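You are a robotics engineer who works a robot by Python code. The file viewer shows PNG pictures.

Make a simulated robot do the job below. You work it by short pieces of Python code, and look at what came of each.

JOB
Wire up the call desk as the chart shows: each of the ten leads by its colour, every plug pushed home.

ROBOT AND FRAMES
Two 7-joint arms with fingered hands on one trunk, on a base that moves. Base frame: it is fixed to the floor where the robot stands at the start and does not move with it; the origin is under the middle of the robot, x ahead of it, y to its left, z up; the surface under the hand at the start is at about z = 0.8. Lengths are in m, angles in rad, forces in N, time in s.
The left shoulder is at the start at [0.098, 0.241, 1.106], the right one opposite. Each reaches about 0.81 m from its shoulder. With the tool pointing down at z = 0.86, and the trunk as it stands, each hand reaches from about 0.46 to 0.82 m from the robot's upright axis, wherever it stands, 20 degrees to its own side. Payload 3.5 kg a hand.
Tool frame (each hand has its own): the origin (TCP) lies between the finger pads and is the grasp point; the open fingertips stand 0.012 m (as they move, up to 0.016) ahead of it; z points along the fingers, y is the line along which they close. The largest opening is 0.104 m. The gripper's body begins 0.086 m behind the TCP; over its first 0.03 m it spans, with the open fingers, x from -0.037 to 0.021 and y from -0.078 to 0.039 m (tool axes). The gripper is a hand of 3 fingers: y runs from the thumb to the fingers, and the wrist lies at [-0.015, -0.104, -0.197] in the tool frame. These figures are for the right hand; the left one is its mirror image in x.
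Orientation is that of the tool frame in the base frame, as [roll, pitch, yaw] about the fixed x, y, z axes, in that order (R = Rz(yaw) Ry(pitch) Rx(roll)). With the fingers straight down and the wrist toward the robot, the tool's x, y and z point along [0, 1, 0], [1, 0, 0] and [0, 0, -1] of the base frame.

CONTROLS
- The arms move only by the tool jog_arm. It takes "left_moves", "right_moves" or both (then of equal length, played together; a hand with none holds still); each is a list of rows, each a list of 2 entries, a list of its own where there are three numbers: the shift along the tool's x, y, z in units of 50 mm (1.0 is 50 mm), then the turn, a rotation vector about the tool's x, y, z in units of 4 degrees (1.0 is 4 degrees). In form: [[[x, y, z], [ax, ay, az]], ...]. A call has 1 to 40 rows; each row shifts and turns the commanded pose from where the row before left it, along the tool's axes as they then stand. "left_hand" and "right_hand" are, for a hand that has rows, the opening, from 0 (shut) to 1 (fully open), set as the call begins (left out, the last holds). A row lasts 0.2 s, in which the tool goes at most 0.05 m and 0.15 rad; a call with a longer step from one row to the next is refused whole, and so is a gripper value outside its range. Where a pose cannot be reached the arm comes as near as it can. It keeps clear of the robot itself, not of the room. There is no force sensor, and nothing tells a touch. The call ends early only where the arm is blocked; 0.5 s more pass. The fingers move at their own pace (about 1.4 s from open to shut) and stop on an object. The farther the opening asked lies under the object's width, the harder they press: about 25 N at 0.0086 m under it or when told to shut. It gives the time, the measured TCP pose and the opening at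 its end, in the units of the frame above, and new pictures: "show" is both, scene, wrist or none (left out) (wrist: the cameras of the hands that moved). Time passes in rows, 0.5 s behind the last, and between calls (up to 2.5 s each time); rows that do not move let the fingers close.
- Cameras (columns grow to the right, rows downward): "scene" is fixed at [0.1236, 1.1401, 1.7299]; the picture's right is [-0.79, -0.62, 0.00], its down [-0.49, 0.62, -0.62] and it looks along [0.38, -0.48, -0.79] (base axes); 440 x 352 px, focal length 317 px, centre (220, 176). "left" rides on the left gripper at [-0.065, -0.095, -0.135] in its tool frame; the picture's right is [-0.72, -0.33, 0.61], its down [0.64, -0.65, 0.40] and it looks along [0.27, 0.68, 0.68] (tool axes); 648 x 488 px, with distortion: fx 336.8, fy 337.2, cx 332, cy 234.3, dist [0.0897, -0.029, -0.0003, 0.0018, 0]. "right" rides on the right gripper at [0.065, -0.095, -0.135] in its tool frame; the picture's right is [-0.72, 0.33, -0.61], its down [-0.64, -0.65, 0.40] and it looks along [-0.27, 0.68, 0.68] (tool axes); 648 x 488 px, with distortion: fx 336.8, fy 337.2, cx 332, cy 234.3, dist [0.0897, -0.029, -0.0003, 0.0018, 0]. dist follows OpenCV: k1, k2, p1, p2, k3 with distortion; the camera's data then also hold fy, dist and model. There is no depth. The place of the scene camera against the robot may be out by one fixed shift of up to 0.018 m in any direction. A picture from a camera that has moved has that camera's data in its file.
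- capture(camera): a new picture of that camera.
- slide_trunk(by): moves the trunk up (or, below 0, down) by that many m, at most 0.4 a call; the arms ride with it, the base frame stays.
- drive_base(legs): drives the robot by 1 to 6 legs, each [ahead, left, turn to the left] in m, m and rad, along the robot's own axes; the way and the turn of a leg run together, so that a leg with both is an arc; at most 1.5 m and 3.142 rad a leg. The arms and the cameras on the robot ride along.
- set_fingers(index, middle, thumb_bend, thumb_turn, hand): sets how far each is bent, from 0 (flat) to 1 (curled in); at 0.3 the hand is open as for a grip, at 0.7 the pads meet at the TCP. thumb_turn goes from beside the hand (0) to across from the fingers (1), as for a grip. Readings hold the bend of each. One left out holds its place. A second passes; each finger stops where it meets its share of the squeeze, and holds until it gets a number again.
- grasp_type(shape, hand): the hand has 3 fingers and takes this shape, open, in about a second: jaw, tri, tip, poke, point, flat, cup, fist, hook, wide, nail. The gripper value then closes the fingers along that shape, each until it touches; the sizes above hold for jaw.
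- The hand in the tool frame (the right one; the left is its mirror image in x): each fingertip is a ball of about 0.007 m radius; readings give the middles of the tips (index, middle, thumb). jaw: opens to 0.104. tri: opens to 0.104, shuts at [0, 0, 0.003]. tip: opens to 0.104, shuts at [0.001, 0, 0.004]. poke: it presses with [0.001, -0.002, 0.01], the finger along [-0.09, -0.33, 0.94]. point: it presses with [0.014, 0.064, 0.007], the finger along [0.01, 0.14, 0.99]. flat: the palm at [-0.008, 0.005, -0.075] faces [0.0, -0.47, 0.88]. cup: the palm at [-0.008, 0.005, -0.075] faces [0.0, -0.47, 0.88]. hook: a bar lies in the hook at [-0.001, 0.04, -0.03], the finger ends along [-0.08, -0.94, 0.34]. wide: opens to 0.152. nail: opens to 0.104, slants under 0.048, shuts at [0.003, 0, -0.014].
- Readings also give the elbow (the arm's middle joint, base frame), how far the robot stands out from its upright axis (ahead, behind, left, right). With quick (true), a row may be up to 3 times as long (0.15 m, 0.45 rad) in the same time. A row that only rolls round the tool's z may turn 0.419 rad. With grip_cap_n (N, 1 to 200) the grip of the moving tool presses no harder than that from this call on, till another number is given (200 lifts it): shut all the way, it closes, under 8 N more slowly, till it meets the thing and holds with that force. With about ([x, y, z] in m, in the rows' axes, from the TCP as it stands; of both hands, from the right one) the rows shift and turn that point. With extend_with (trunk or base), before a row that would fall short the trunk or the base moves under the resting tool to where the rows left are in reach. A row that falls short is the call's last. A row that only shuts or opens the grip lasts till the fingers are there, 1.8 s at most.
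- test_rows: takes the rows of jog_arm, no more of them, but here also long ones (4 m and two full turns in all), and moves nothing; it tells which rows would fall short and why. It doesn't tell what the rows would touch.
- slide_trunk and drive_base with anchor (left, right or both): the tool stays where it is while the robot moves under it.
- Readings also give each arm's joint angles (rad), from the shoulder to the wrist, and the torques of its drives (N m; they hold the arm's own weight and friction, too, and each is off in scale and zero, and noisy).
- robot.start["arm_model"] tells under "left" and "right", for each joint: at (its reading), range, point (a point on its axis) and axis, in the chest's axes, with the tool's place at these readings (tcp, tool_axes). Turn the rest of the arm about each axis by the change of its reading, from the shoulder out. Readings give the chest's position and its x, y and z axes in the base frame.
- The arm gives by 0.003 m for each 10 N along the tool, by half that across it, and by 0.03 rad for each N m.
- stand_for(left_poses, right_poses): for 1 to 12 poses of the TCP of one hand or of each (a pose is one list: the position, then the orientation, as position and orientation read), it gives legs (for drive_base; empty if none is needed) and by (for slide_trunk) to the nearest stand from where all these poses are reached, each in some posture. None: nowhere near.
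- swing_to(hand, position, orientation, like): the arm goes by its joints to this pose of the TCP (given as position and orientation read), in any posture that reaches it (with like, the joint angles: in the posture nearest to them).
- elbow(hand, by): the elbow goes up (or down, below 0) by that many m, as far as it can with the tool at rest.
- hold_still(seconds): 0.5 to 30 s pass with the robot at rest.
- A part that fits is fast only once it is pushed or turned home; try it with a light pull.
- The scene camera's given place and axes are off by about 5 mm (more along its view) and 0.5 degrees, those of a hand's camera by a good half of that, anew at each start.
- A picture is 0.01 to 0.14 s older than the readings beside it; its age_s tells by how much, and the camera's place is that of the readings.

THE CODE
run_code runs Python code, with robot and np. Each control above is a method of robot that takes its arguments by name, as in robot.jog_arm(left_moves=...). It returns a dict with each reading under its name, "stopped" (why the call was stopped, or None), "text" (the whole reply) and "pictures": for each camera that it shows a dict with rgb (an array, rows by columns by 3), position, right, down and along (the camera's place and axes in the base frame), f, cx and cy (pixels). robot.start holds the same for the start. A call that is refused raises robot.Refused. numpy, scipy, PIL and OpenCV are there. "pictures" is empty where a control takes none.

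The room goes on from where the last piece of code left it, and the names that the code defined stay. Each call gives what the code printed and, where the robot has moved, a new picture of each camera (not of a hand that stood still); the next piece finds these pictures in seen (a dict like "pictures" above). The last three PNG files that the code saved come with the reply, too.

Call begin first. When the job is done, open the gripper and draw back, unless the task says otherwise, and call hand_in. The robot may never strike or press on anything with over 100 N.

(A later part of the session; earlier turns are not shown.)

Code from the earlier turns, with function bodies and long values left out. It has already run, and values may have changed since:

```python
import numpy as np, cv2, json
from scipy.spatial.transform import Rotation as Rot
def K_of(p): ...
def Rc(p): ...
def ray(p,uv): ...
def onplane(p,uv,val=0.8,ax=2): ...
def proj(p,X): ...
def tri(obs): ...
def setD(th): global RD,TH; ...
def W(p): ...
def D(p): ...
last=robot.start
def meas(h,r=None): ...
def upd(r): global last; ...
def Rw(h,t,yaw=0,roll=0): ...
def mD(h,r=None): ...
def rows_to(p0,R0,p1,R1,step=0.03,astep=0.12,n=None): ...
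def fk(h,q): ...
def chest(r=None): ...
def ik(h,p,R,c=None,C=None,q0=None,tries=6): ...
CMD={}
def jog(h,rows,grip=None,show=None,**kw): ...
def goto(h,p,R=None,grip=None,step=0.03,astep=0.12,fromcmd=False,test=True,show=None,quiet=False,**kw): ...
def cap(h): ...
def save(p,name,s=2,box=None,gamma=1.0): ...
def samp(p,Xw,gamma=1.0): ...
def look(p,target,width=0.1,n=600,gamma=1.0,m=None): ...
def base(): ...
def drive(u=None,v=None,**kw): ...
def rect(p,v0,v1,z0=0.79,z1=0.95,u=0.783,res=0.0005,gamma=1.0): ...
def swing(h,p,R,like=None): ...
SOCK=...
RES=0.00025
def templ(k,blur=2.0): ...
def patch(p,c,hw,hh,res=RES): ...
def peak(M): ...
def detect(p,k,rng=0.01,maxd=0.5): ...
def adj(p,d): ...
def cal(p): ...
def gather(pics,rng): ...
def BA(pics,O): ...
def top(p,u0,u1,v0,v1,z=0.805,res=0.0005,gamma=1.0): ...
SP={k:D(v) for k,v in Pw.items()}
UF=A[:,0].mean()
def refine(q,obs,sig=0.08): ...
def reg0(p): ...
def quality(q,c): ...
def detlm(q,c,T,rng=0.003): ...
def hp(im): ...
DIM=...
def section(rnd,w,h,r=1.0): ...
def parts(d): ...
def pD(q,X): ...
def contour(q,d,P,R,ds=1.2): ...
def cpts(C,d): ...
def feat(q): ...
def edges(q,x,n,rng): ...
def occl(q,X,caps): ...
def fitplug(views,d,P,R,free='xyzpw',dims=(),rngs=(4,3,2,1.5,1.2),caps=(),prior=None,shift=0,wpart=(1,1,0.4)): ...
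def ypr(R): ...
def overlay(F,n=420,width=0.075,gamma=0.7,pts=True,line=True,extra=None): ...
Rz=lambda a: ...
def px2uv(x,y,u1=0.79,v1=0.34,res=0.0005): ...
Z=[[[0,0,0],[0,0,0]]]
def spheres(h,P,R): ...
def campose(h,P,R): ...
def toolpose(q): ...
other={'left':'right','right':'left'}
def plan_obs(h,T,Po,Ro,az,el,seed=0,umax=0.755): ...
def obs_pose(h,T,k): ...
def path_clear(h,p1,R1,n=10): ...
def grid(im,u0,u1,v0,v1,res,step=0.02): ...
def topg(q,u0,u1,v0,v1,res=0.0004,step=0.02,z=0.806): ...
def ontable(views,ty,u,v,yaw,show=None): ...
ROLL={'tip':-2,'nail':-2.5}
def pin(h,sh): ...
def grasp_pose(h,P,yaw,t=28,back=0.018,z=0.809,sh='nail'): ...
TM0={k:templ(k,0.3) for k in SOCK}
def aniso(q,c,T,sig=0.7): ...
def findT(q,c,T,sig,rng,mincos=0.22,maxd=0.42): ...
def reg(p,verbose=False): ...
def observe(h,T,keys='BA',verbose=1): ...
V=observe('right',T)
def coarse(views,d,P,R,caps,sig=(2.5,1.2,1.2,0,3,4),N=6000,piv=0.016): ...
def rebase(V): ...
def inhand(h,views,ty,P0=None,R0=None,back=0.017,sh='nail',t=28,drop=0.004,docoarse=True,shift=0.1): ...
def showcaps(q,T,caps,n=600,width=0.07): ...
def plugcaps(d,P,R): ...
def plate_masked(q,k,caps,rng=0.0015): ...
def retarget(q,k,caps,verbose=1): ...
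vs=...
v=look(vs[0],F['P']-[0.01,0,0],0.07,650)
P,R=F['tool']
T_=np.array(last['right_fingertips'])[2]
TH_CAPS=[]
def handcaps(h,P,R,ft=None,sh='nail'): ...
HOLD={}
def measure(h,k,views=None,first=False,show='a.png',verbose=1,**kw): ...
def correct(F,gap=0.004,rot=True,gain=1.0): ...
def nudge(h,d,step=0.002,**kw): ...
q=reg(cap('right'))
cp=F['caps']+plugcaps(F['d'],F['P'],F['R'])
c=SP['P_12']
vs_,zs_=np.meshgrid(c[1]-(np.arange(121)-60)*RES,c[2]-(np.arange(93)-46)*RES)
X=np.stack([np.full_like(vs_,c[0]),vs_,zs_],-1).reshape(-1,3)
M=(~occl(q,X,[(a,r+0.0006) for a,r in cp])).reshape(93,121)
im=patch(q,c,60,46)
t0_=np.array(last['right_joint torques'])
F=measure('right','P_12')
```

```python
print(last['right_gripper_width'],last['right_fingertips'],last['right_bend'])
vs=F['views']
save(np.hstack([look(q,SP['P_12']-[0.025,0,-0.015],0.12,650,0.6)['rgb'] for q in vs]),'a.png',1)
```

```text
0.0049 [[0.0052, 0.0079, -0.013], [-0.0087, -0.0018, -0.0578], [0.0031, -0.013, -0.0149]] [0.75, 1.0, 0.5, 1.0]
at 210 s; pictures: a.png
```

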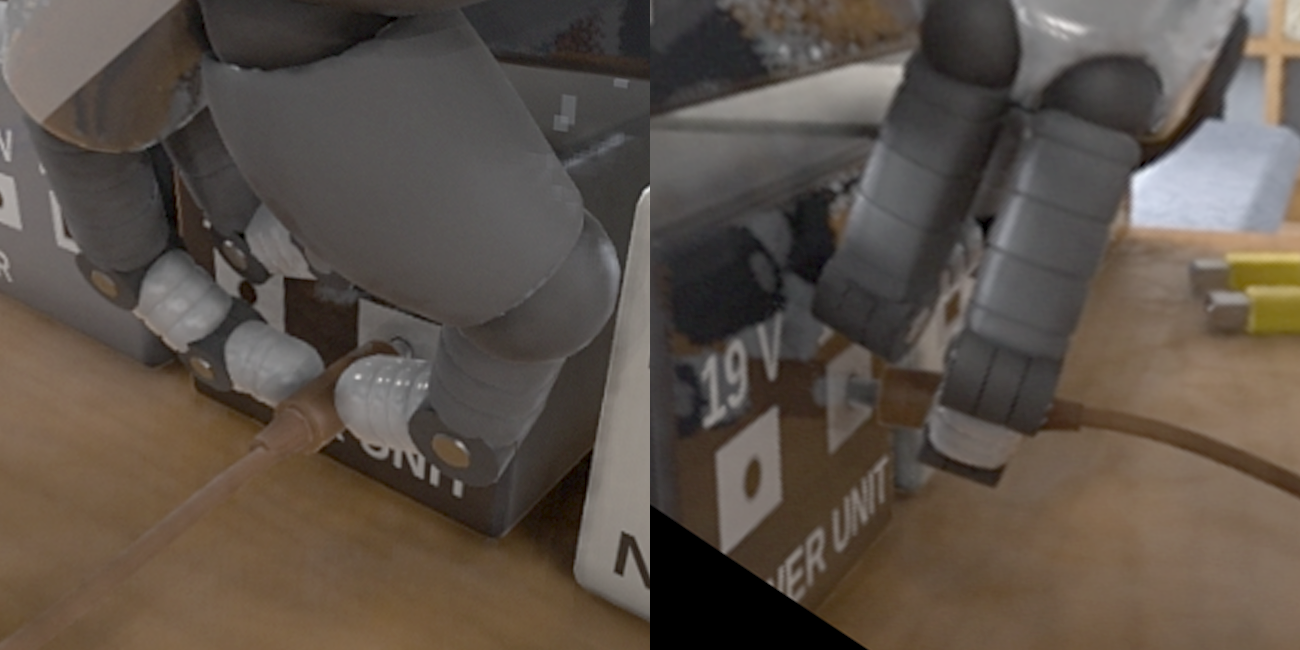

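```python
def pair(h,k,width=0.06,n=340,off=0.012):
    vs=[reg(cap(h)),reg(cap(other[h]))]; ims=[]
    for q in vs:
        v=look(q,SP[k]-[off,0,0],width,n,0.65); ims.append(v['rgb'])
    print(h,'tool-cmd',((toolpose(vs[0])[0]-CMD[h][0])*1000).round(1),'tips',np.array(last[h+'_fingertips'])[[0,2]].ravel()*1000,'tq',np.array(last[h+'_joint torques']))
    return np.vstack(ims),vs
ims=[]
for i in range(3):
    nudge('right',[2.5,0,0]); im,vs=pair('right','P_12'); ims.append(im)
save(np.hstack(ims),'a.png',1)
```

```text
right tool-cmd [-2.  -3.1 -0.3] tips [  9.1   7.6 -12.9   4.1 -12.2 -15.5] tq [17.89 -1.56  6.75 -1.48 -0.05  1.79  0.08]
right tool-cmd [-3.2 -2.3 -0.6] tips [  9.1   7.6 -12.9   4.1 -12.2 -15.5] tq [17.88 -1.79  6.95 -2.28 -0.12  1.96  0.  ]
right tool-cmd [-4.6 -2.  -0.7] tips [  9.1   7.6 -12.9   5.4 -13.3 -14.8] tq [18.41 -1.1   6.94 -2.56 -0.32  2.16 -0.06]
at 212 s; pictures: scene, a.png
```

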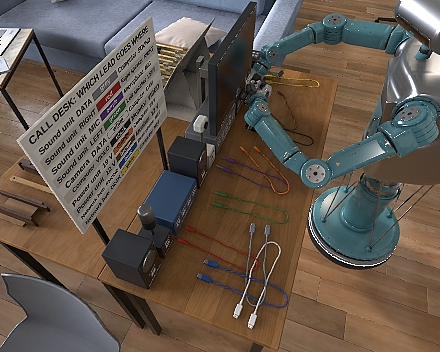

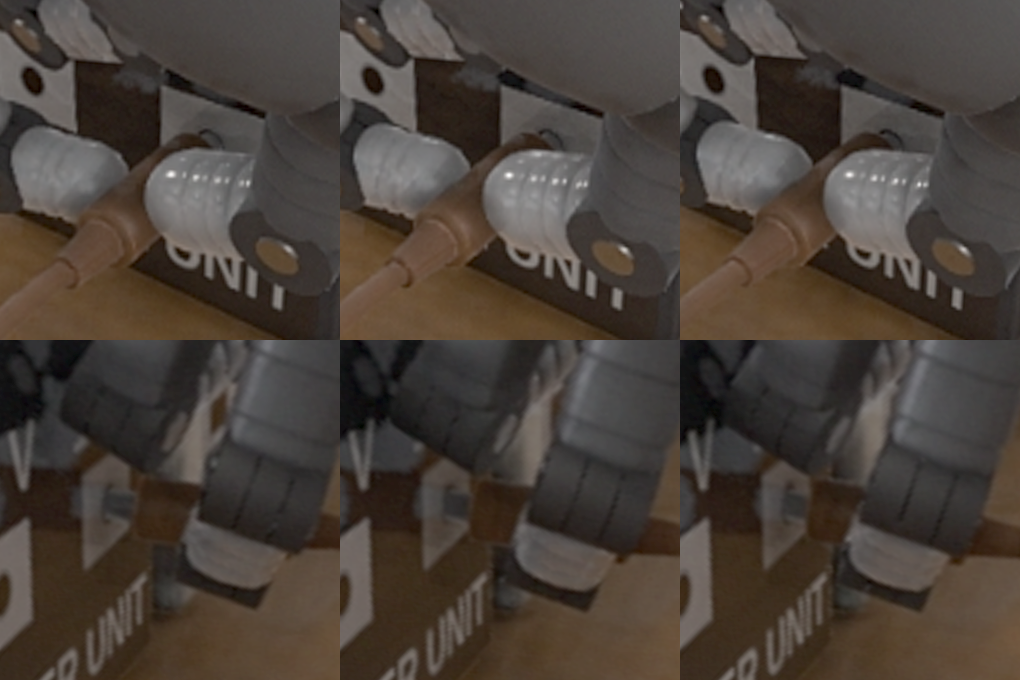

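```python
def jac(h,pt=None):
    q=np.array(last[h+'_joint angles']); c,C=chest(); p0,R0,_=fk(h,q); pt=pin(h,'nail') if pt is None else pt; J=np.zeros((6,7))
    for i in range(7):
        d=np.zeros(7); d[i]=1e-4; p1,R1,_=fk(h,q+d)
        J[:3,i]=C@((p1+R1@pt)-(p0+R0@pt))/1e-4; J[3:,i]=C@Rot.from_matrix(R1@R0.T).as_rotvec()/1e-4
    return J
def force(h,t0):
    J=jac(h)[:3]; w=1/np.array([.5,.5,.3,.3,.1,.1,.05]); dt=np.array(last[h+'_joint torques'])-t0
    return np.linalg.lstsq(J.T*w[:,None],dt*w,rcond=None)[0].round(1)
print(t0_,force('right',t0_))
_occl=occl
def occl(q,X,caps):
    return _occl(q,X,caps)|((X[:,0]>UF+0.0008)&(X[:,2]>0.82))
P,R=toolpose(vs[0]); caps=handcaps('right',P,R)
ft=np.array(last['right_fingertips']); caps+=[(P+R@(ft[0]+np.array(a)),0.011) for a in ((.006,.019,-.005),(.012,.026,-.015),(.016,.033,-.025))]
caps=[c for c in caps if not (np.linalg.norm(c[0]-(P+R@(ft[0]+[0,0.03,-0.02])))<0.012)]
P0,R0=coarse(vs,DIM['dc'],SP['P_12']-[0.005,0,0],np.eye(3),caps,(1.5,1,1,0,4,4),piv=0)
F=fitplug(vs,DIM['dc'],P0,R0,caps=caps,rngs=(2,1.5,1.2),shift=0.2); print((F['P']-SP['P_12'])*1000,ypr(F['R']))
save(overlay(F,600,0.06,extra=SP['P_12']),'a.png',1)
```

```text
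[15.56 -0.14  5.58 -0.95  0.19  0.49  0.21] [ 9.   3.6 -0.3]
[-4.4302  0.3033 -1.372 ] [ 0.3 -6.9  0.1]
at 212 s; pictures: a.png
```

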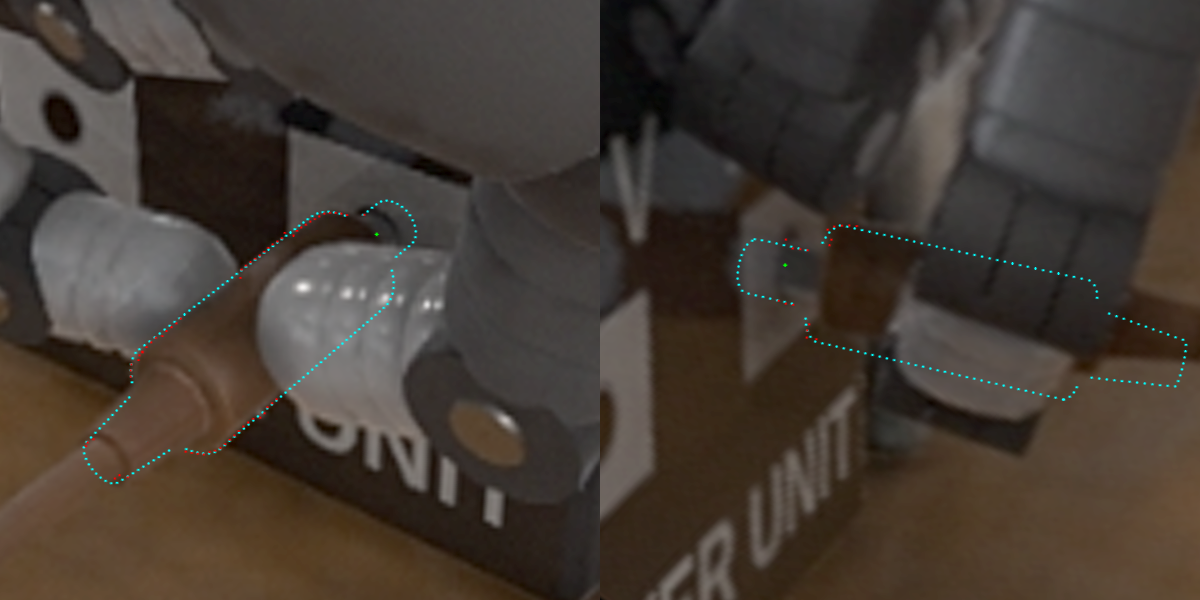

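```python
caps=handcaps('right',P,R); caps=[c for c in caps if (R.T@(c[0]-P))[1]<0.015 or (R.T@(c[0]-P))[0]<-0.008]
caps+=[(P+R@(ft[0]+np.array(a)),0.010) for a in ((.004,.012,-.003),(.006,.019,-.005),(.008,.026,-.015),(.010,.033,-.025))]
F=fitplug(vs,DIM['dc'],SP['P_12']-[0.0052,0.001,0.0005],Rz(8),caps=caps,rngs=(3,2,1.5,1.2),shift=0.1); print((F['P']-SP['P_12'])*1000,ypr(F['R']))
print('tool',ypr(R@CMD['right'][1].T))
save(overlay(F,600,0.07,extra=SP['P_12']),'a.png',1)
```

```text
[-5.7657 -0.7099 -0.9198] [ 6.7  0.2 -0. ]
tool [ 0.1 -0.1 -0. ]
at 212 s; pictures: a.png
```

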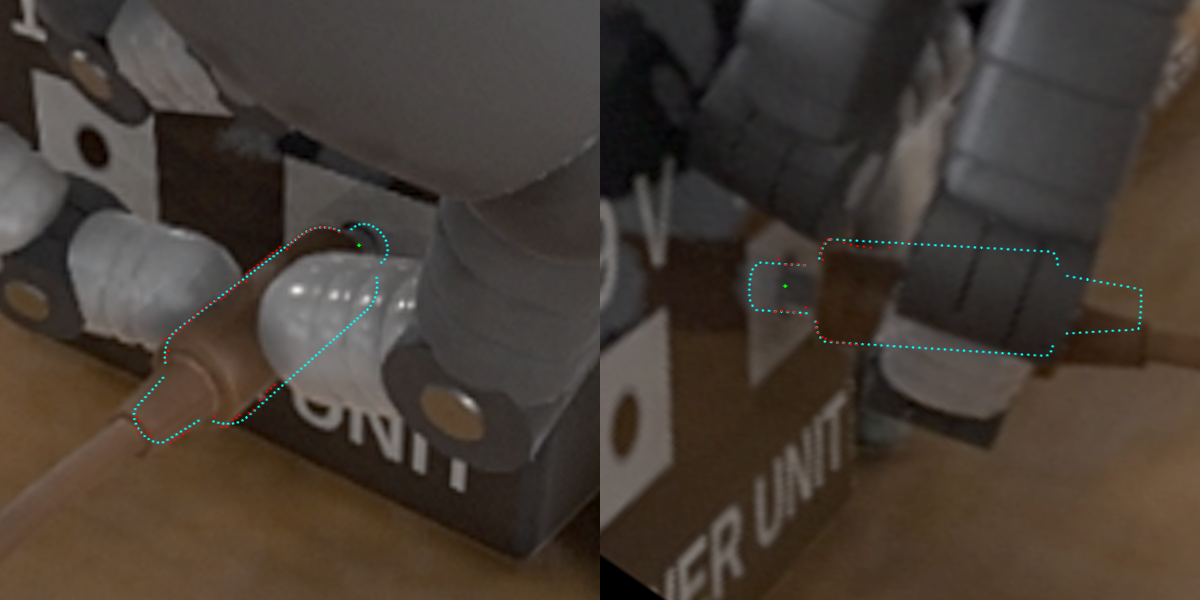

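```python
lv=[look(q,F['P']-F['R'][:,0]*0.008,0.07,600) for q in vs]
X,e=tri([(lv[0],(143,433)),(lv[1],(546,345))]); X=D(X); print((X-SP['P_12'])*1000,e)
a=SP['P_12']-X; print('yaw',np.degrees(np.arctan2(a[1],a[0])),'up',np.degrees(np.arctan2(a[2],a[0])))
R0=Rot.from_euler('ZY',[np.arctan2(a[1],a[0]),-np.arctan2(a[2],a[0])]).as_matrix()
F=fitplug(vs,DIM['dc'],X+R0[:,0]*0.0368,R0,caps=caps,rngs=(2,1.5,1.2),shift=0.1); print((F['P']-SP['P_12'])*1000,ypr(F['R']))
save(overlay(F,600,0.07,extra=SP['P_12']),'a.png',1)
```

```text
[-42.3046  -3.2197  -3.4652] [array([-2.7,  4.1]), array([-3.1, -3.1])]
yaw 4.352242341126654 up 4.68272147142082
[-6.1081 -0.5206 -0.6455] [ 3.  -4.8  0.1]
at 212 s; pictures: a.png
```

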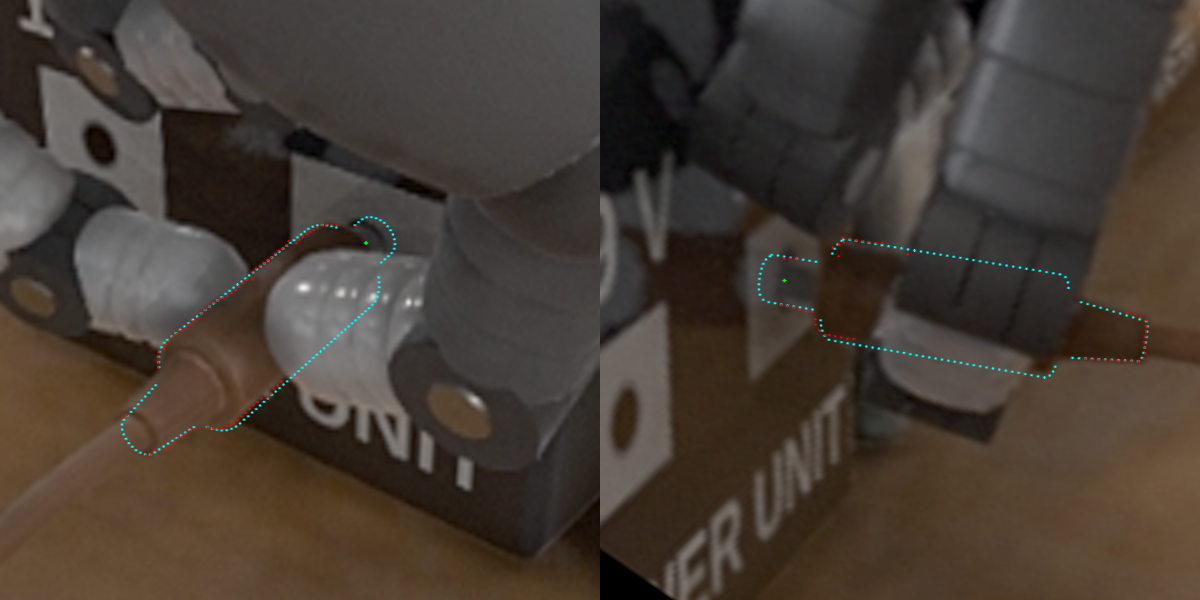

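```python
ims=[]
for d in ([0,1,1.5],[0,1,1.5],[2,0,0]):
    nudge('right',d); im,vs=pair('right','P_12'); ims.append(im); print(force('right',t0_))
save(np.hstack(ims),'a.png',1)
```

```text
right tool-cmd [-4.2 -2.6 -1.4] tips [  9.1   7.6 -12.9   6.5 -13.7 -15.4] tq [19.11 -0.95  6.95 -2.47 -0.29  1.96  0.  ]
[7.4 2.3 1.2]
right tool-cmd [-3.8 -2.7 -1.8] tips [  9.1   7.6 -12.9   6.5 -13.7 -15.4] tq [19.55 -1.44  7.18 -2.43 -0.19  2.13 -0.04]
[7.9 3.2 1.5]
right tool-cmd [-4.9 -2.2 -1.1] tips [  9.1   7.6 -12.9   6.5 -14.4 -14.9] tq [19.33 -0.69  7.42 -3.13 -0.38  2.36 -0.12]
[9.8 2.9 1.1]
at 214 s; pictures: scene, a.png
```

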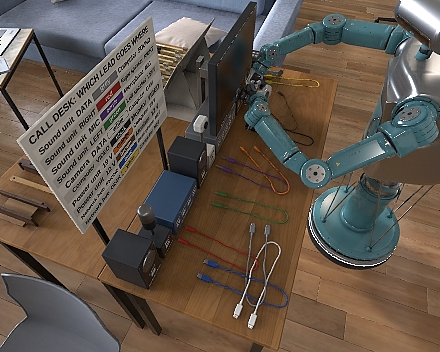

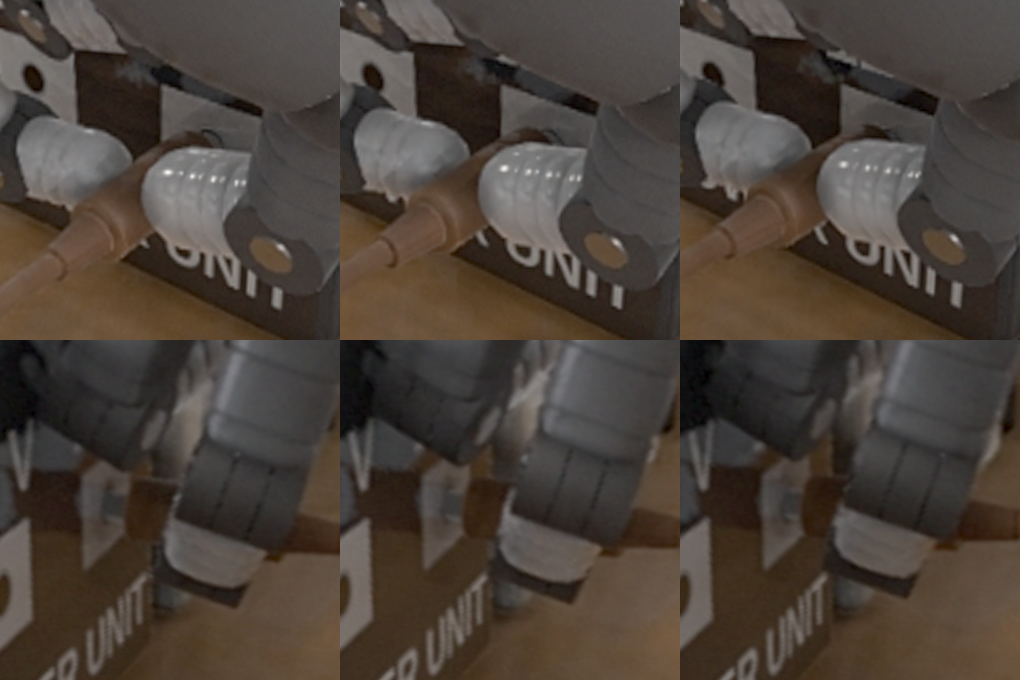

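```python
ims=[]
nudge('right',[-6,-1,-1]); im,vs=pair('right','P_12',0.08,400); ims.append(im); print(force('right',t0_))
nudge('right',[-2,0,0]); jog('right',Z,0.22); im,vs=pair('right','P_12',0.08,400); ims.append(im)
nudge('right',[-15,0,20],step=0.006); im,vs=pair('right','P_12',0.08,400); ims.append(im)
save(np.hstack(ims),'a.png',1)
F=fitplug(vs,DIM['dc'],SP['P_12']-[0.004,0,0],np.eye(3),rngs=(5,3,2,1.5,1.2),shift=0.1); print((F['P']-SP['P_12'])*1000,ypr(F['R']))
save(overlay(F,500,0.06,extra=SP['P_12']),'b.png',1)
```

```text
right tool-cmd [-1.7 -0.5 -0.1] tips [  3.5   7.7 -13.    5.6 -12.9 -15. ] tq [17.97  0.97  5.52 -1.17 -0.02  0.7   0.26]
[ 0.1 -1.9  2.5]
right tool-cmd [-1.  -1.6  0.2] tips [  3.6  18.8 -13.5   1.9 -18.6 -14.7] tq [15.87 -1.06  5.22 -0.47  0.13  0.54  0.27]
right tool-cmd [-1.5 -1.2 -0.2] tips [  3.6  18.8 -13.5   1.9 -18.6 -14.7] tq [16.14 -0.06  5.39 -0.96  0.09  0.52  0.25]
[-5.5923 -0.7658  0.1475] [-5.1  0.2  0. ]
at 219 s; pictures: scene, right, a.png, b.png
```

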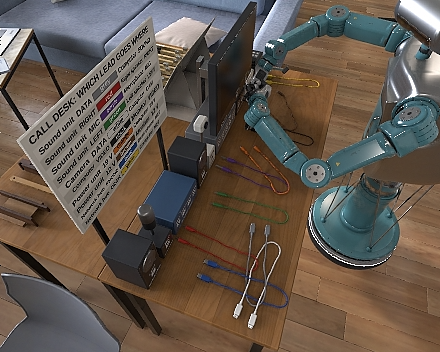

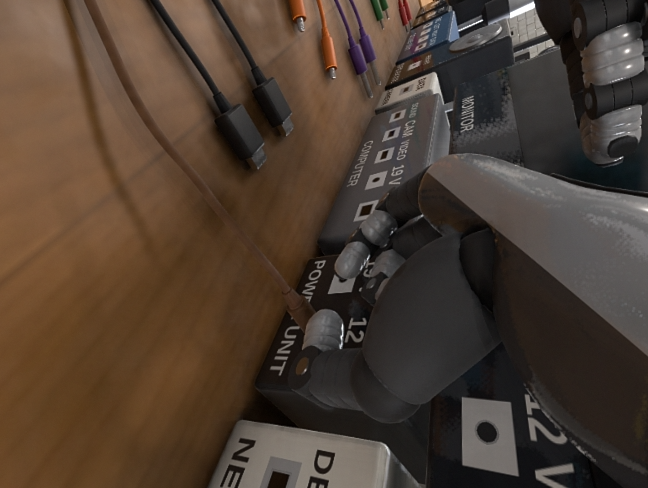

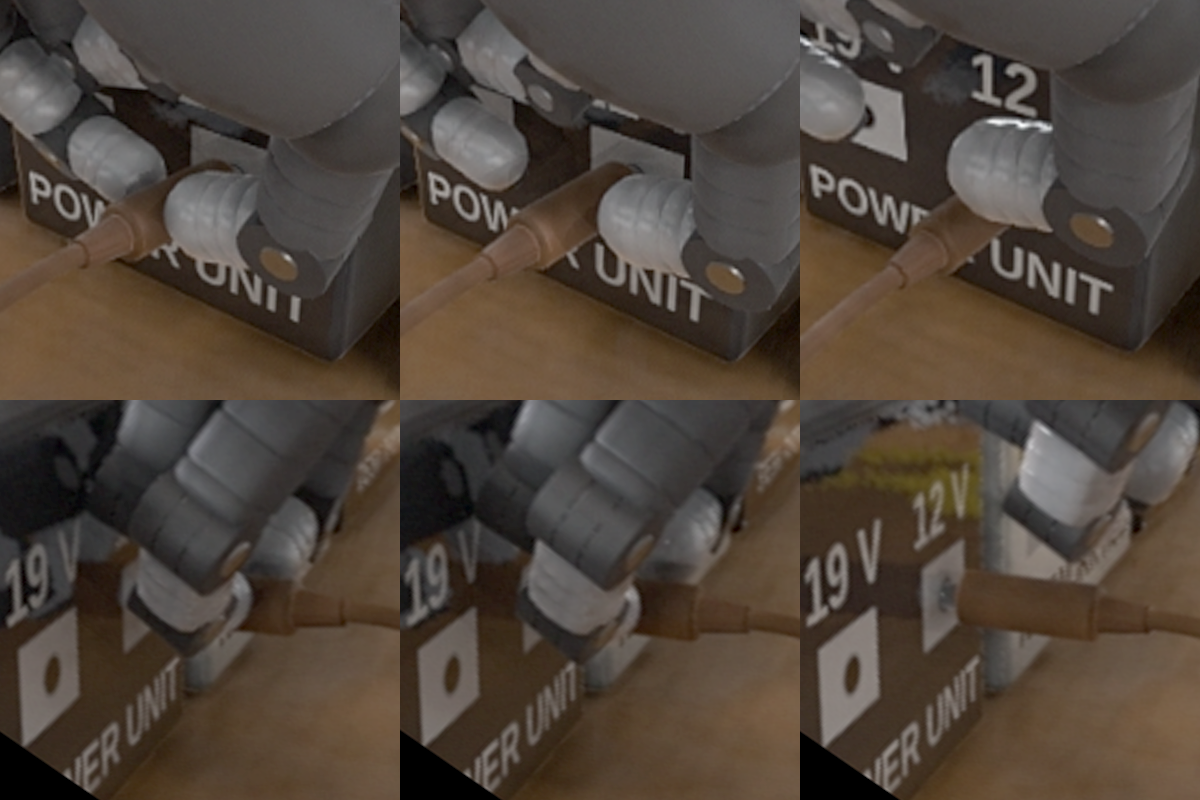

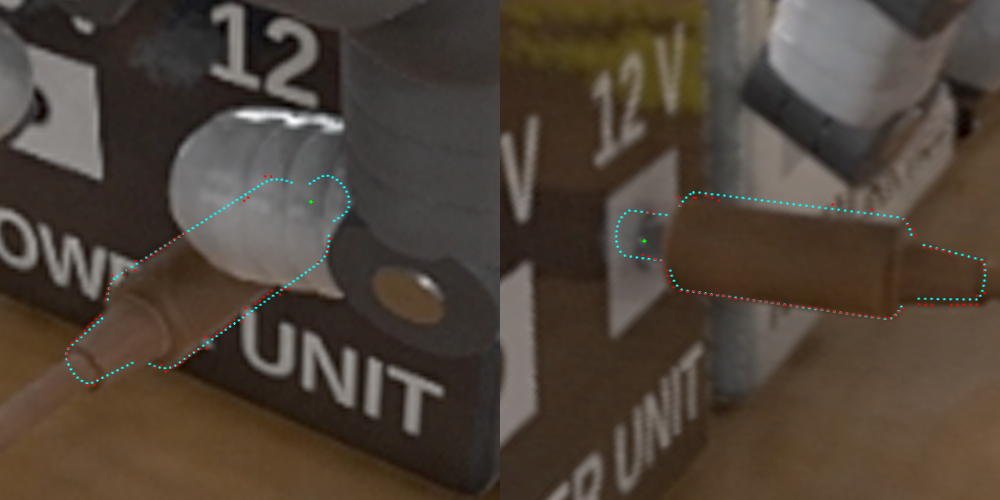

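```python
def pinch_pose(h,c,t,sh,yaw=0):
    R=Rw(h,t,yaw)@Rot.from_euler('x',ROLL[sh],degrees=True).as_matrix(); return np.array(c)-R@pin(h,sh),R
k='P_12'; h='right'
goto(h,*pinch_pose(h,SP[k]+[-0.065,0,0.04],45,'nail'),fromcmd=True,step=0.015)
upd(robot.grasp_type(shape='tip',hand=h)); jog(h,Z,0.16)
c=SP[k]+[-0.004-0.027-0.011,0,0]
goto(h,*pinch_pose(h,c+[0,0,0.02],58,'tip'),fromcmd=True,step=0.015)
def servo(h,P,R,verbose=True):
    """put the tool at P as the hand's own camera sees it"""
    Pm,Rm=toolpose(reg(cap(h))); e=P-Pm
    if verbose: print('servo',(e*1000).round(1))
    goto(h,CMD[h][0]+e,R@Rm.T@CMD[h][1],fromcmd=True,step=0.006,quiet=True,test=False)
servo(h,*pinch_pose(h,c,58,'tip'))
jog(h,Z,0.075); t0_=np.array(last[h+'_joint torques']); ims=[]
im,vs=pair(h,k,0.08,340,0.02); ims.append(im)
for d in (6,3,3):
    nudge(h,[d,0,0]); im,vs=pair(h,k,0.08,340,0.02); ims.append(im); print(force(h,t0_))
save(np.hstack(ims),'a.png',1)
```

```text
right at [ 0.7216 -0.0647  0.8709] err mm [-0.4 -0.7  0.1] deg [ 0.2 -0.   0.2] w 0.0227
right at [ 0.7281 -0.0646  0.8614] err mm [-1.5 -0.1 -0.1] deg [-0.3 -0.2  0.1] w 0.0175
servo [  1.8   0.9 -19.1]
right tool-cmd [-1.2 -0.8 -1.5] tips [ 1.9  7.4  2.8  1.6 -7.9  1.4] tq [13.25  0.07  6.1   1.35 -0.42  0.4   0.24]
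right tool-cmd [-2.1 -1.2 -0.8] tips [ 1.3  9.3  3.6  0.8 -9.7  3. ] tq [14.5   0.03  6.75  0.35 -0.62  0.22  0.17]
[ 3.9  1.1 -0.3]
right tool-cmd [-3.3  0.  -0.7] tips [ 1.3  9.3  3.6  0.8 -9.7  3. ] tq [15.3   0.23  6.96 -0.62 -0.72  0.1   0.12]
[ 7.2  2.1 -1.1]
right tool-cmd [-2.  -1.2 -0.5] tips [  0.6  11.4   4.8   0.3 -12.3   3.8] tq [14.45 -0.41  6.43  0.22 -0.51  0.29  0.19]
[ 4.9  2.3 -1.4]
at 231 s; pictures: scene, right, a.png
```

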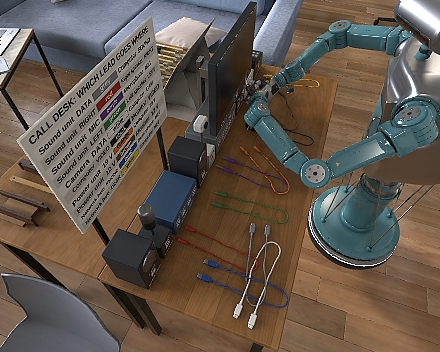

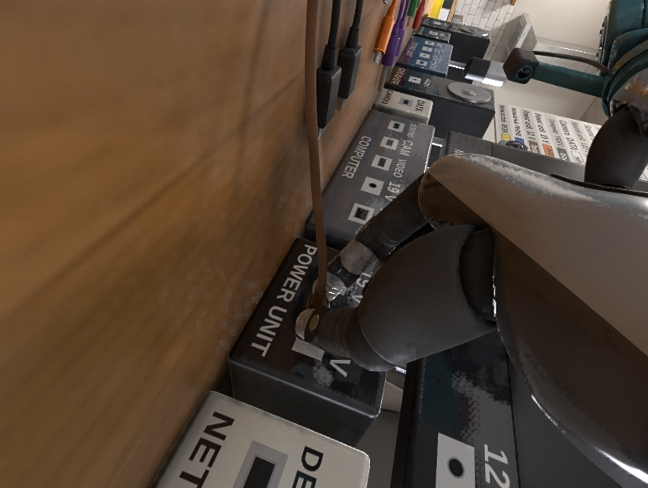

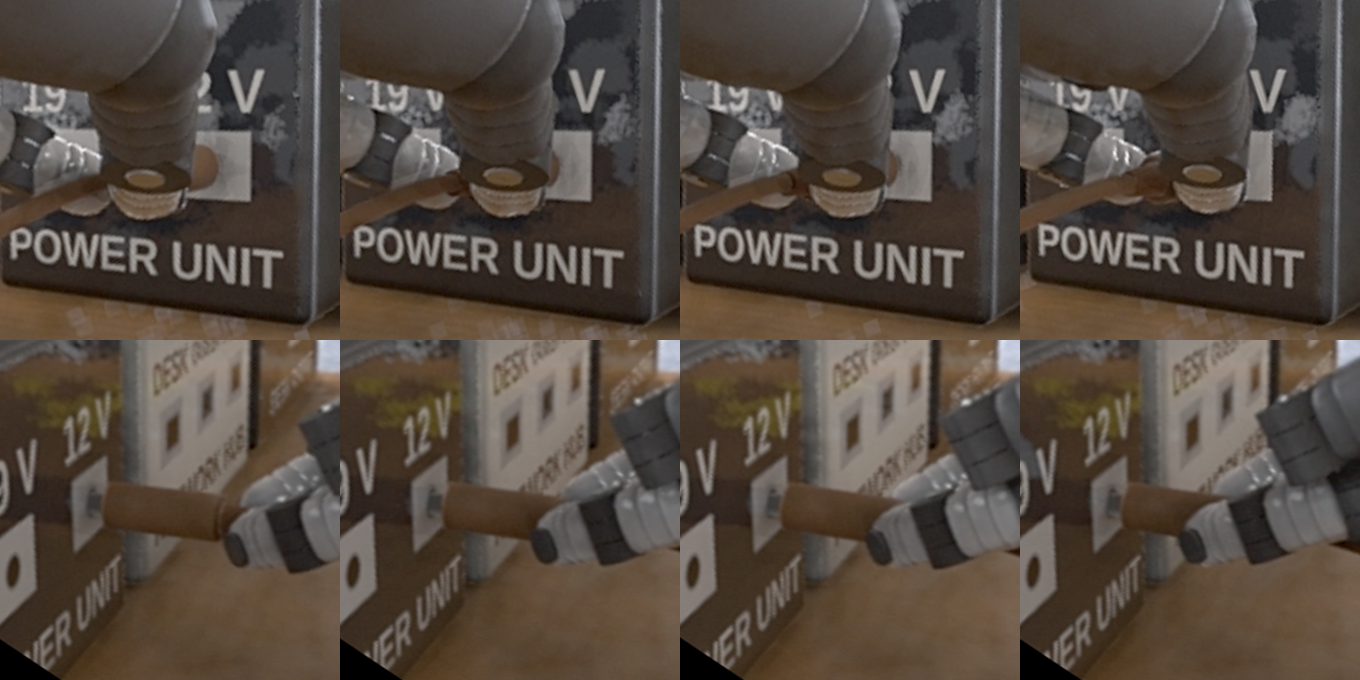

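```python
nudge(h,[1.5,0,0]); jog(h,Z,0.0,grip_cap_n=200); ims=[]
for d in (2,2,2,2):
    nudge(h,[d,0,0]); im,vs=pair(h,k,0.06,340,0.015); ims.append(im); print(force(h,t0_))
save(np.hstack(ims),'a.png',1)
```

```text
right tool-cmd [-2.7 -0.4 -0.5] tips [  0.8   9.7   3.6   0.5 -10.1   2.2] tq [14.79  0.74  6.74  0.26 -0.63  0.25  0.13]
[3.2 0.1 0.5]
right tool-cmd [-4.3  0.  -0.6] tips [  0.8   9.7   3.6   0.5 -10.1   2.2] tq [16.07  0.03  7.33 -1.   -0.76  0.07  0.06]
[ 9.   2.8 -1. ]
right tool-cmd [-5.6  0.4 -0.5] tips [  0.8   9.7   3.6   0.5 -10.1   2.2] tq [16.7   0.57  7.69 -1.99 -0.95 -0.07 -0.02]
[12.2  3.3 -1.4]
right tool-cmd [-7.4  0.5 -0.4] tips [  0.8   9.7   3.6   1.8 -10.    2.9] tq [17.41  0.92  8.12 -2.94 -1.1  -0.25 -0.08]
[15.3  3.9 -1.8]
at 235 s; pictures: scene, right, a.png
```

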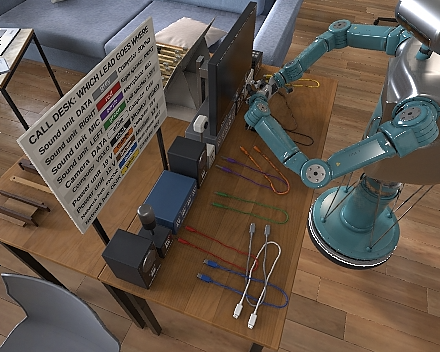

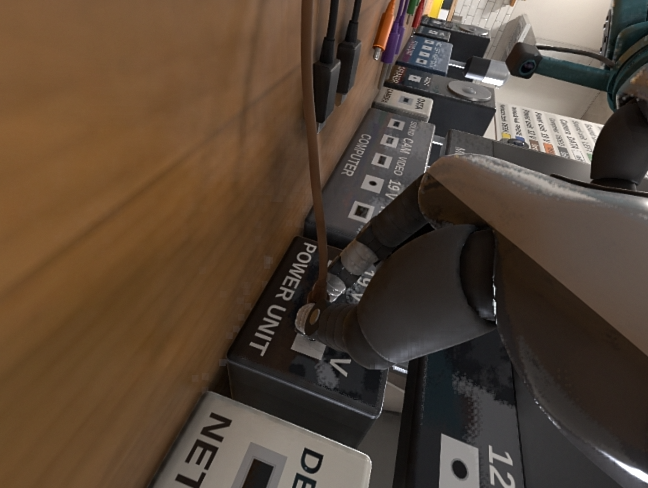

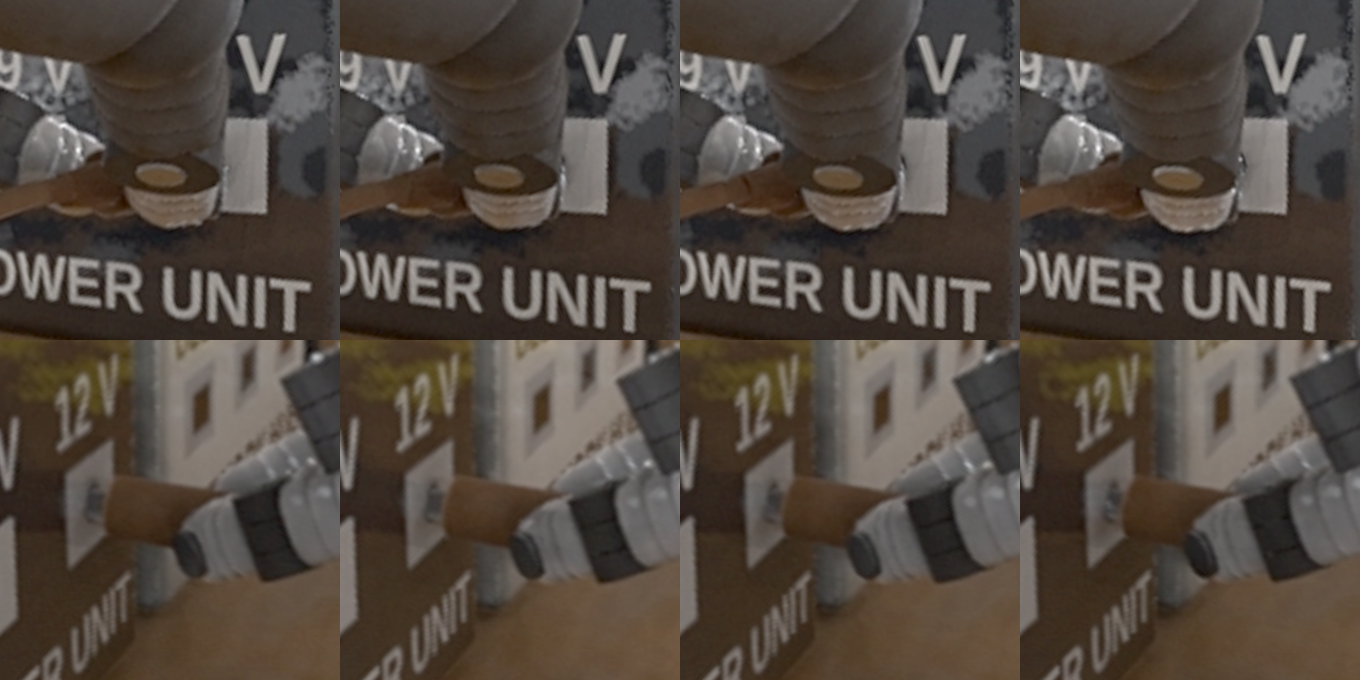

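```python
ims=[]
for d in (-6,-2,-1.5,-1.5):
    nudge(h,[d,0,0.25]); im,vs=pair(h,k,0.06,340,0.015); ims.append(im); print(force(h,t0_))
save(np.hstack(ims),'a.png',1)
```

```text
right tool-cmd [-2.1 -0.1 -0.5] tips [ 0.8  9.7  3.6  1.7 -9.5  2.2] tq [14.12 -0.13  6.76 -0.33 -0.65  0.14  0.2 ]
[ 6.8  2.6 -2. ]
right tool-cmd [-1.  -0.9 -0.5] tips [ 0.8  9.7  3.6  1.7 -9.5  2.2] tq [13.28  0.39  5.94  1.13 -0.33  0.34  0.25]
[-0.2 -0.5 -0.2]
right tool-cmd [ 0.  -1.3 -1.2] tips [ 0.8  9.7  3.6  0.2 -9.3  2.6] tq [12.57 -0.66  5.65  2.15 -0.19  0.57  0.36]
[-2.4  0.2 -0.3]
right tool-cmd [ 0.4 -1.4 -1.1] tips [ 0.8  9.7  3.6  0.2 -9.3  2.6] tq [12.68 -0.66  5.82  2.51 -0.19  0.67  0.36]
[-3.6 -0.3  0.6]
at 237 s; pictures: scene, a.png
```

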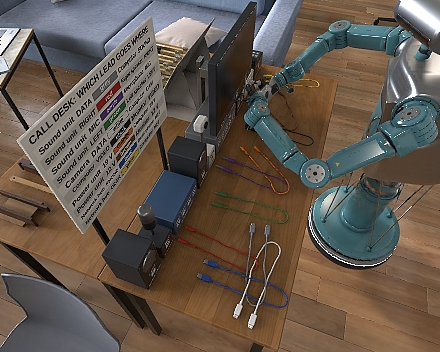

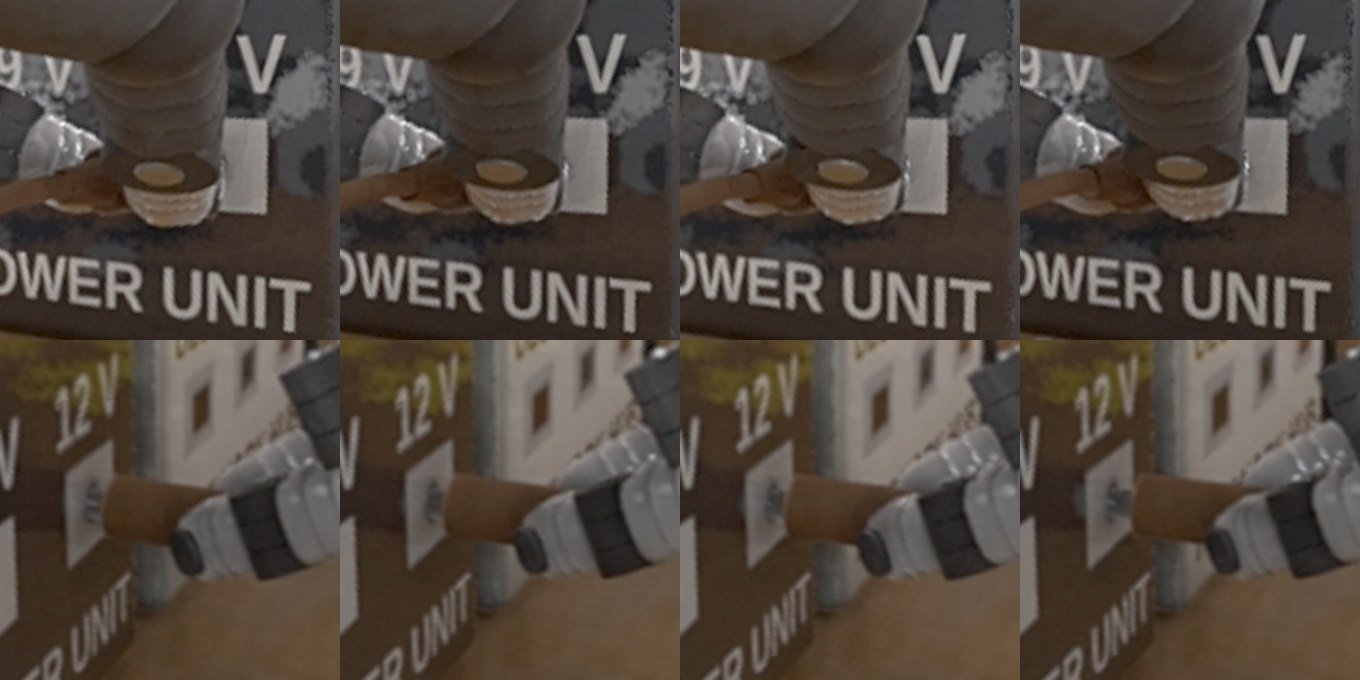

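```python
jog(h,Z,0.2); nudge(h,[-22,0,22],step=0.008)
vs=[reg(cap(h)),reg(cap('left'))]; P,R=toolpose(vs[0]); caps=handcaps(h,P,R,sh='tip')
def fit_in(vs,k,gap,caps=(),sig=(2,0.6,0.6,0,3,3)):
    d=DIM[SOCK[k][2]]; P0,R0=coarse(vs,d,SP[k]-[gap,0,0],np.eye(3),caps,sig,piv=0)
    F=fitplug(vs,d,P0,R0,caps=caps,rngs=(2,1.5,1.2),shift=0.1,free='xyzpw' if d['round'] else 'xyzrpw'); print(k,'front - socket',((F['P']-SP[k])*1000).round(1),ypr(F['R']),F['sd'].round(2)); return F
F=fit_in(vs,k,0.005,caps)
save(np.vstack([overlay(F,600,0.06,extra=SP[k])[120:-120],np.hstack([look(q,SP[k],0.03,600,0.7,400)['rgb'] for q in vs])]),'a.png',1)
```

```text
P_12 front - socket [-6.8  1.1  0.9] [-2.2 -1.   0. ] [0.1  0.15 0.1  0.16 0.3 ]
at 240 s; pictures: scene, right, a.png
```

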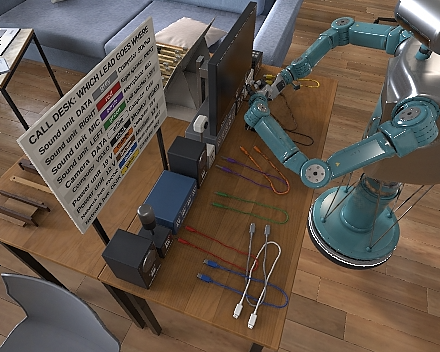

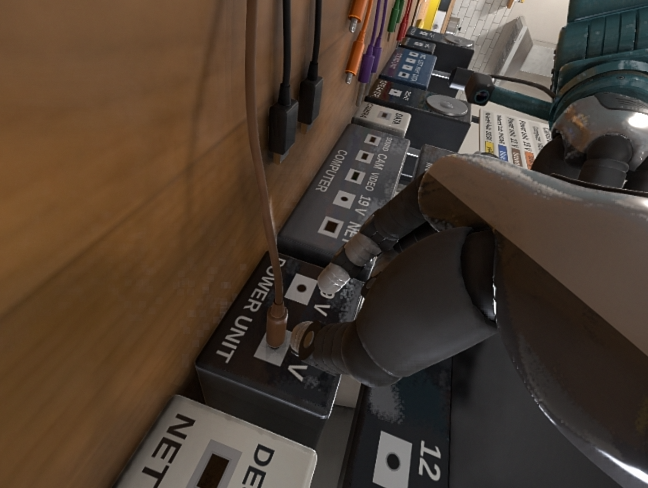

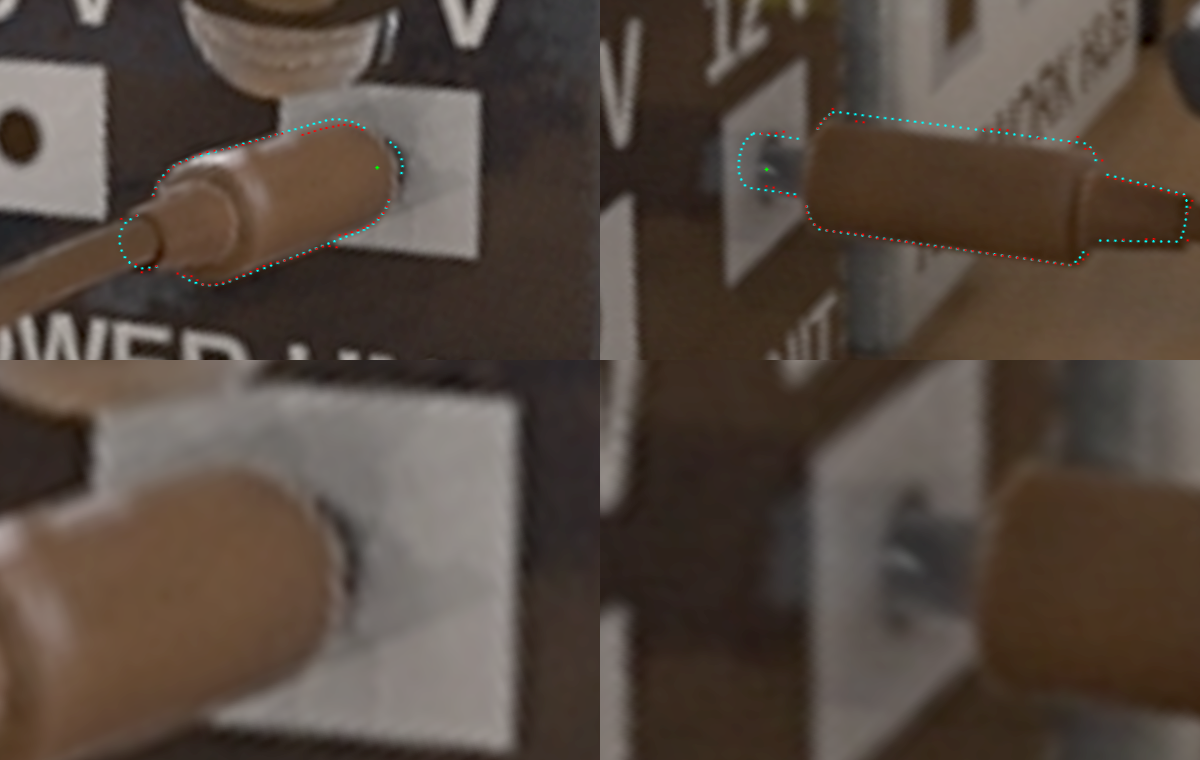

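```python
vs2=[retarget(q,k,caps+plugcaps(F['d'],F['P'],F['R'])) for q in vs]
d=dict(DIM['dc'],w=11,h=11)
F=fitplug(vs2,d,SP[k]-[0.006,0,0],Rz(-2),caps=caps,dims=('L','w','pw','s0','s1','sl'),rngs=(2.5,2,1.5,1.2,1.2),shift=0.05)
print(((F['P']-SP[k])*1000).round(1),ypr(F['R']),{a:round(float(b),1) for a,b in F['d'].items()},F['sd'].round(2))
save(overlay(F,700,0.06,extra=SP[k])[150:-150],'a.png',1)
```

```text
plate right (0.95, array([0.  , 0.16, 0.09]), 0.48)
 plate left (0.95, array([ 0.  , -0.13,  0.04]), 0.74)
[-6.4  0.2 -0.2] [-1.7 -1.  -0. ] {'round': 1.0, 'L': 27.5, 'w': 10.9, 'h': 10.9, 'pl': 8.6, 'pw': 4.3, 'ph': 4.3, 's0': 7.3, 's1': 5.2, 'sl': 9.6} [0.13 0.09 0.04 0.12 0.28 0.26 0.04 0.33 0.51 0.36 0.33]
at 240 s; pictures: a.png
```

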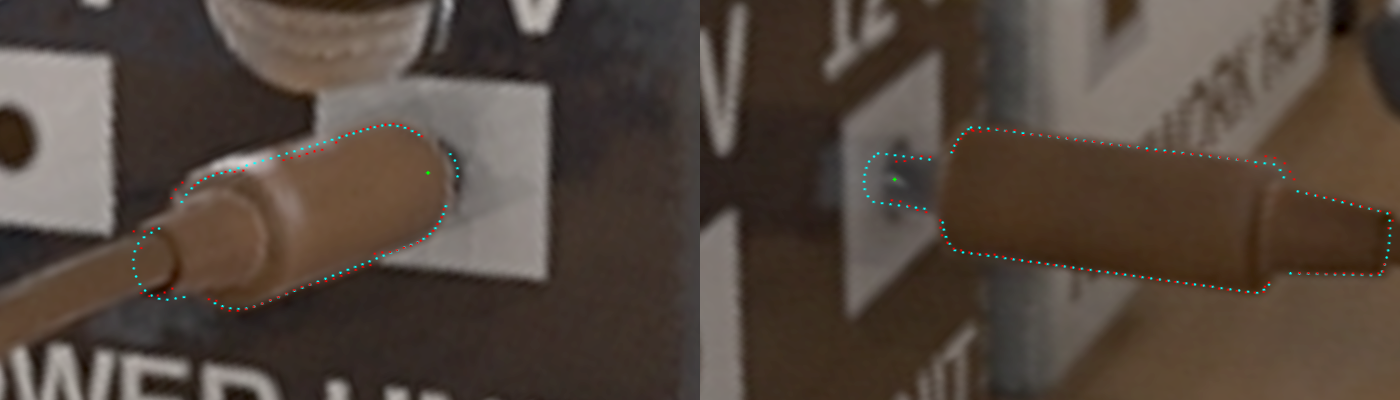

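```python
DIM['dc'].update(L=27.3,w=11,h=11,pl=8.8,pw=5.0,ph=5.0,s0=7.2,s1=5,sl=9.7)
c=F['P']-F['R'][:,0]*0.019+[0,0,-0.0004]
goto(h,*pinch_pose(h,c+[0,0,0.015],58,'tip'),fromcmd=True,step=0.012,quiet=True)
servo(h,*pinch_pose(h,c,58,'tip')); servo(h,*pinch_pose(h,c,58,'tip'))
t0_=np.array(last[h+'_joint torques'])
jog(h,Z,0.0); ims=[]
im,vs=pair(h,k,0.06,280,0.015); ims.append(im); print(force(h,t0_))
nudge(h,[0,-0.7,0.7])
for d in (2.5,2.5,2.5,2.5):
    nudge(h,[d,0,0]); im,vs=pair(h,k,0.06,280,0.015); ims.append(im); P,R=toolpose(vs[0]); print(force(h,t0_),'pinch',((P+R@np.array(last[h+'_fingertips'])[[0,2]].mean(0)-SP[k])*1000).round(1))
save(np.hstack(ims),'a.png',1)
```

```text
servo [  0.9   1.3 -14.9]
servo [ 0.6 -0.1  0.3]
right tool-cmd [-1.6 -1.3 -0.9] tips [  1.7   6.7   3.4   0.4 -12.1   2.3] tq [13.85 -1.23  5.87  1.56 -0.25  0.63  0.28]
[-0.5  1.1 -0.4]
right tool-cmd [-3.2 -0.6  0.2] tips [  1.1   7.5   4.1   0.5 -12.3   1.7] tq [15.87  0.57  7.29 -0.77 -0.73  0.01  0.1 ]
[5.6 0.1 0.4] pinch [-25.5  -1.4   0. ]
right tool-cmd [-4.4  0.2  0.1] tips [  1.1   7.5   4.1   1.2 -10.9   1.6] tq [17.37  0.95  8.19 -1.96 -1.04 -0.14 -0.05]
[10.2  1.1  0.6] pinch [-24.3   0.1  -0.3]
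right tool-cmd [-6.3  0.5  0.4] tips [  1.1   7.5   4.1   2.6 -10.9   2.2] tq [18.05  1.6   8.7  -3.05 -1.21 -0.27 -0.13]
[13.5  1.6  0.4] pinch [-23.9   0.4  -0.9]
right tool-cmd [-2.9 -0.4 -2.7] tips [ 2.3  2.5  2.3  4.3 -4.3 -0.8] tq [19.27  0.72  9.68 -1.11 -1.18  0.32 -0.07]
[8.  0.5 5. ] pinch [-20.8   0.2  -3.8]
at 249 s; pictures: scene, right, a.png
```

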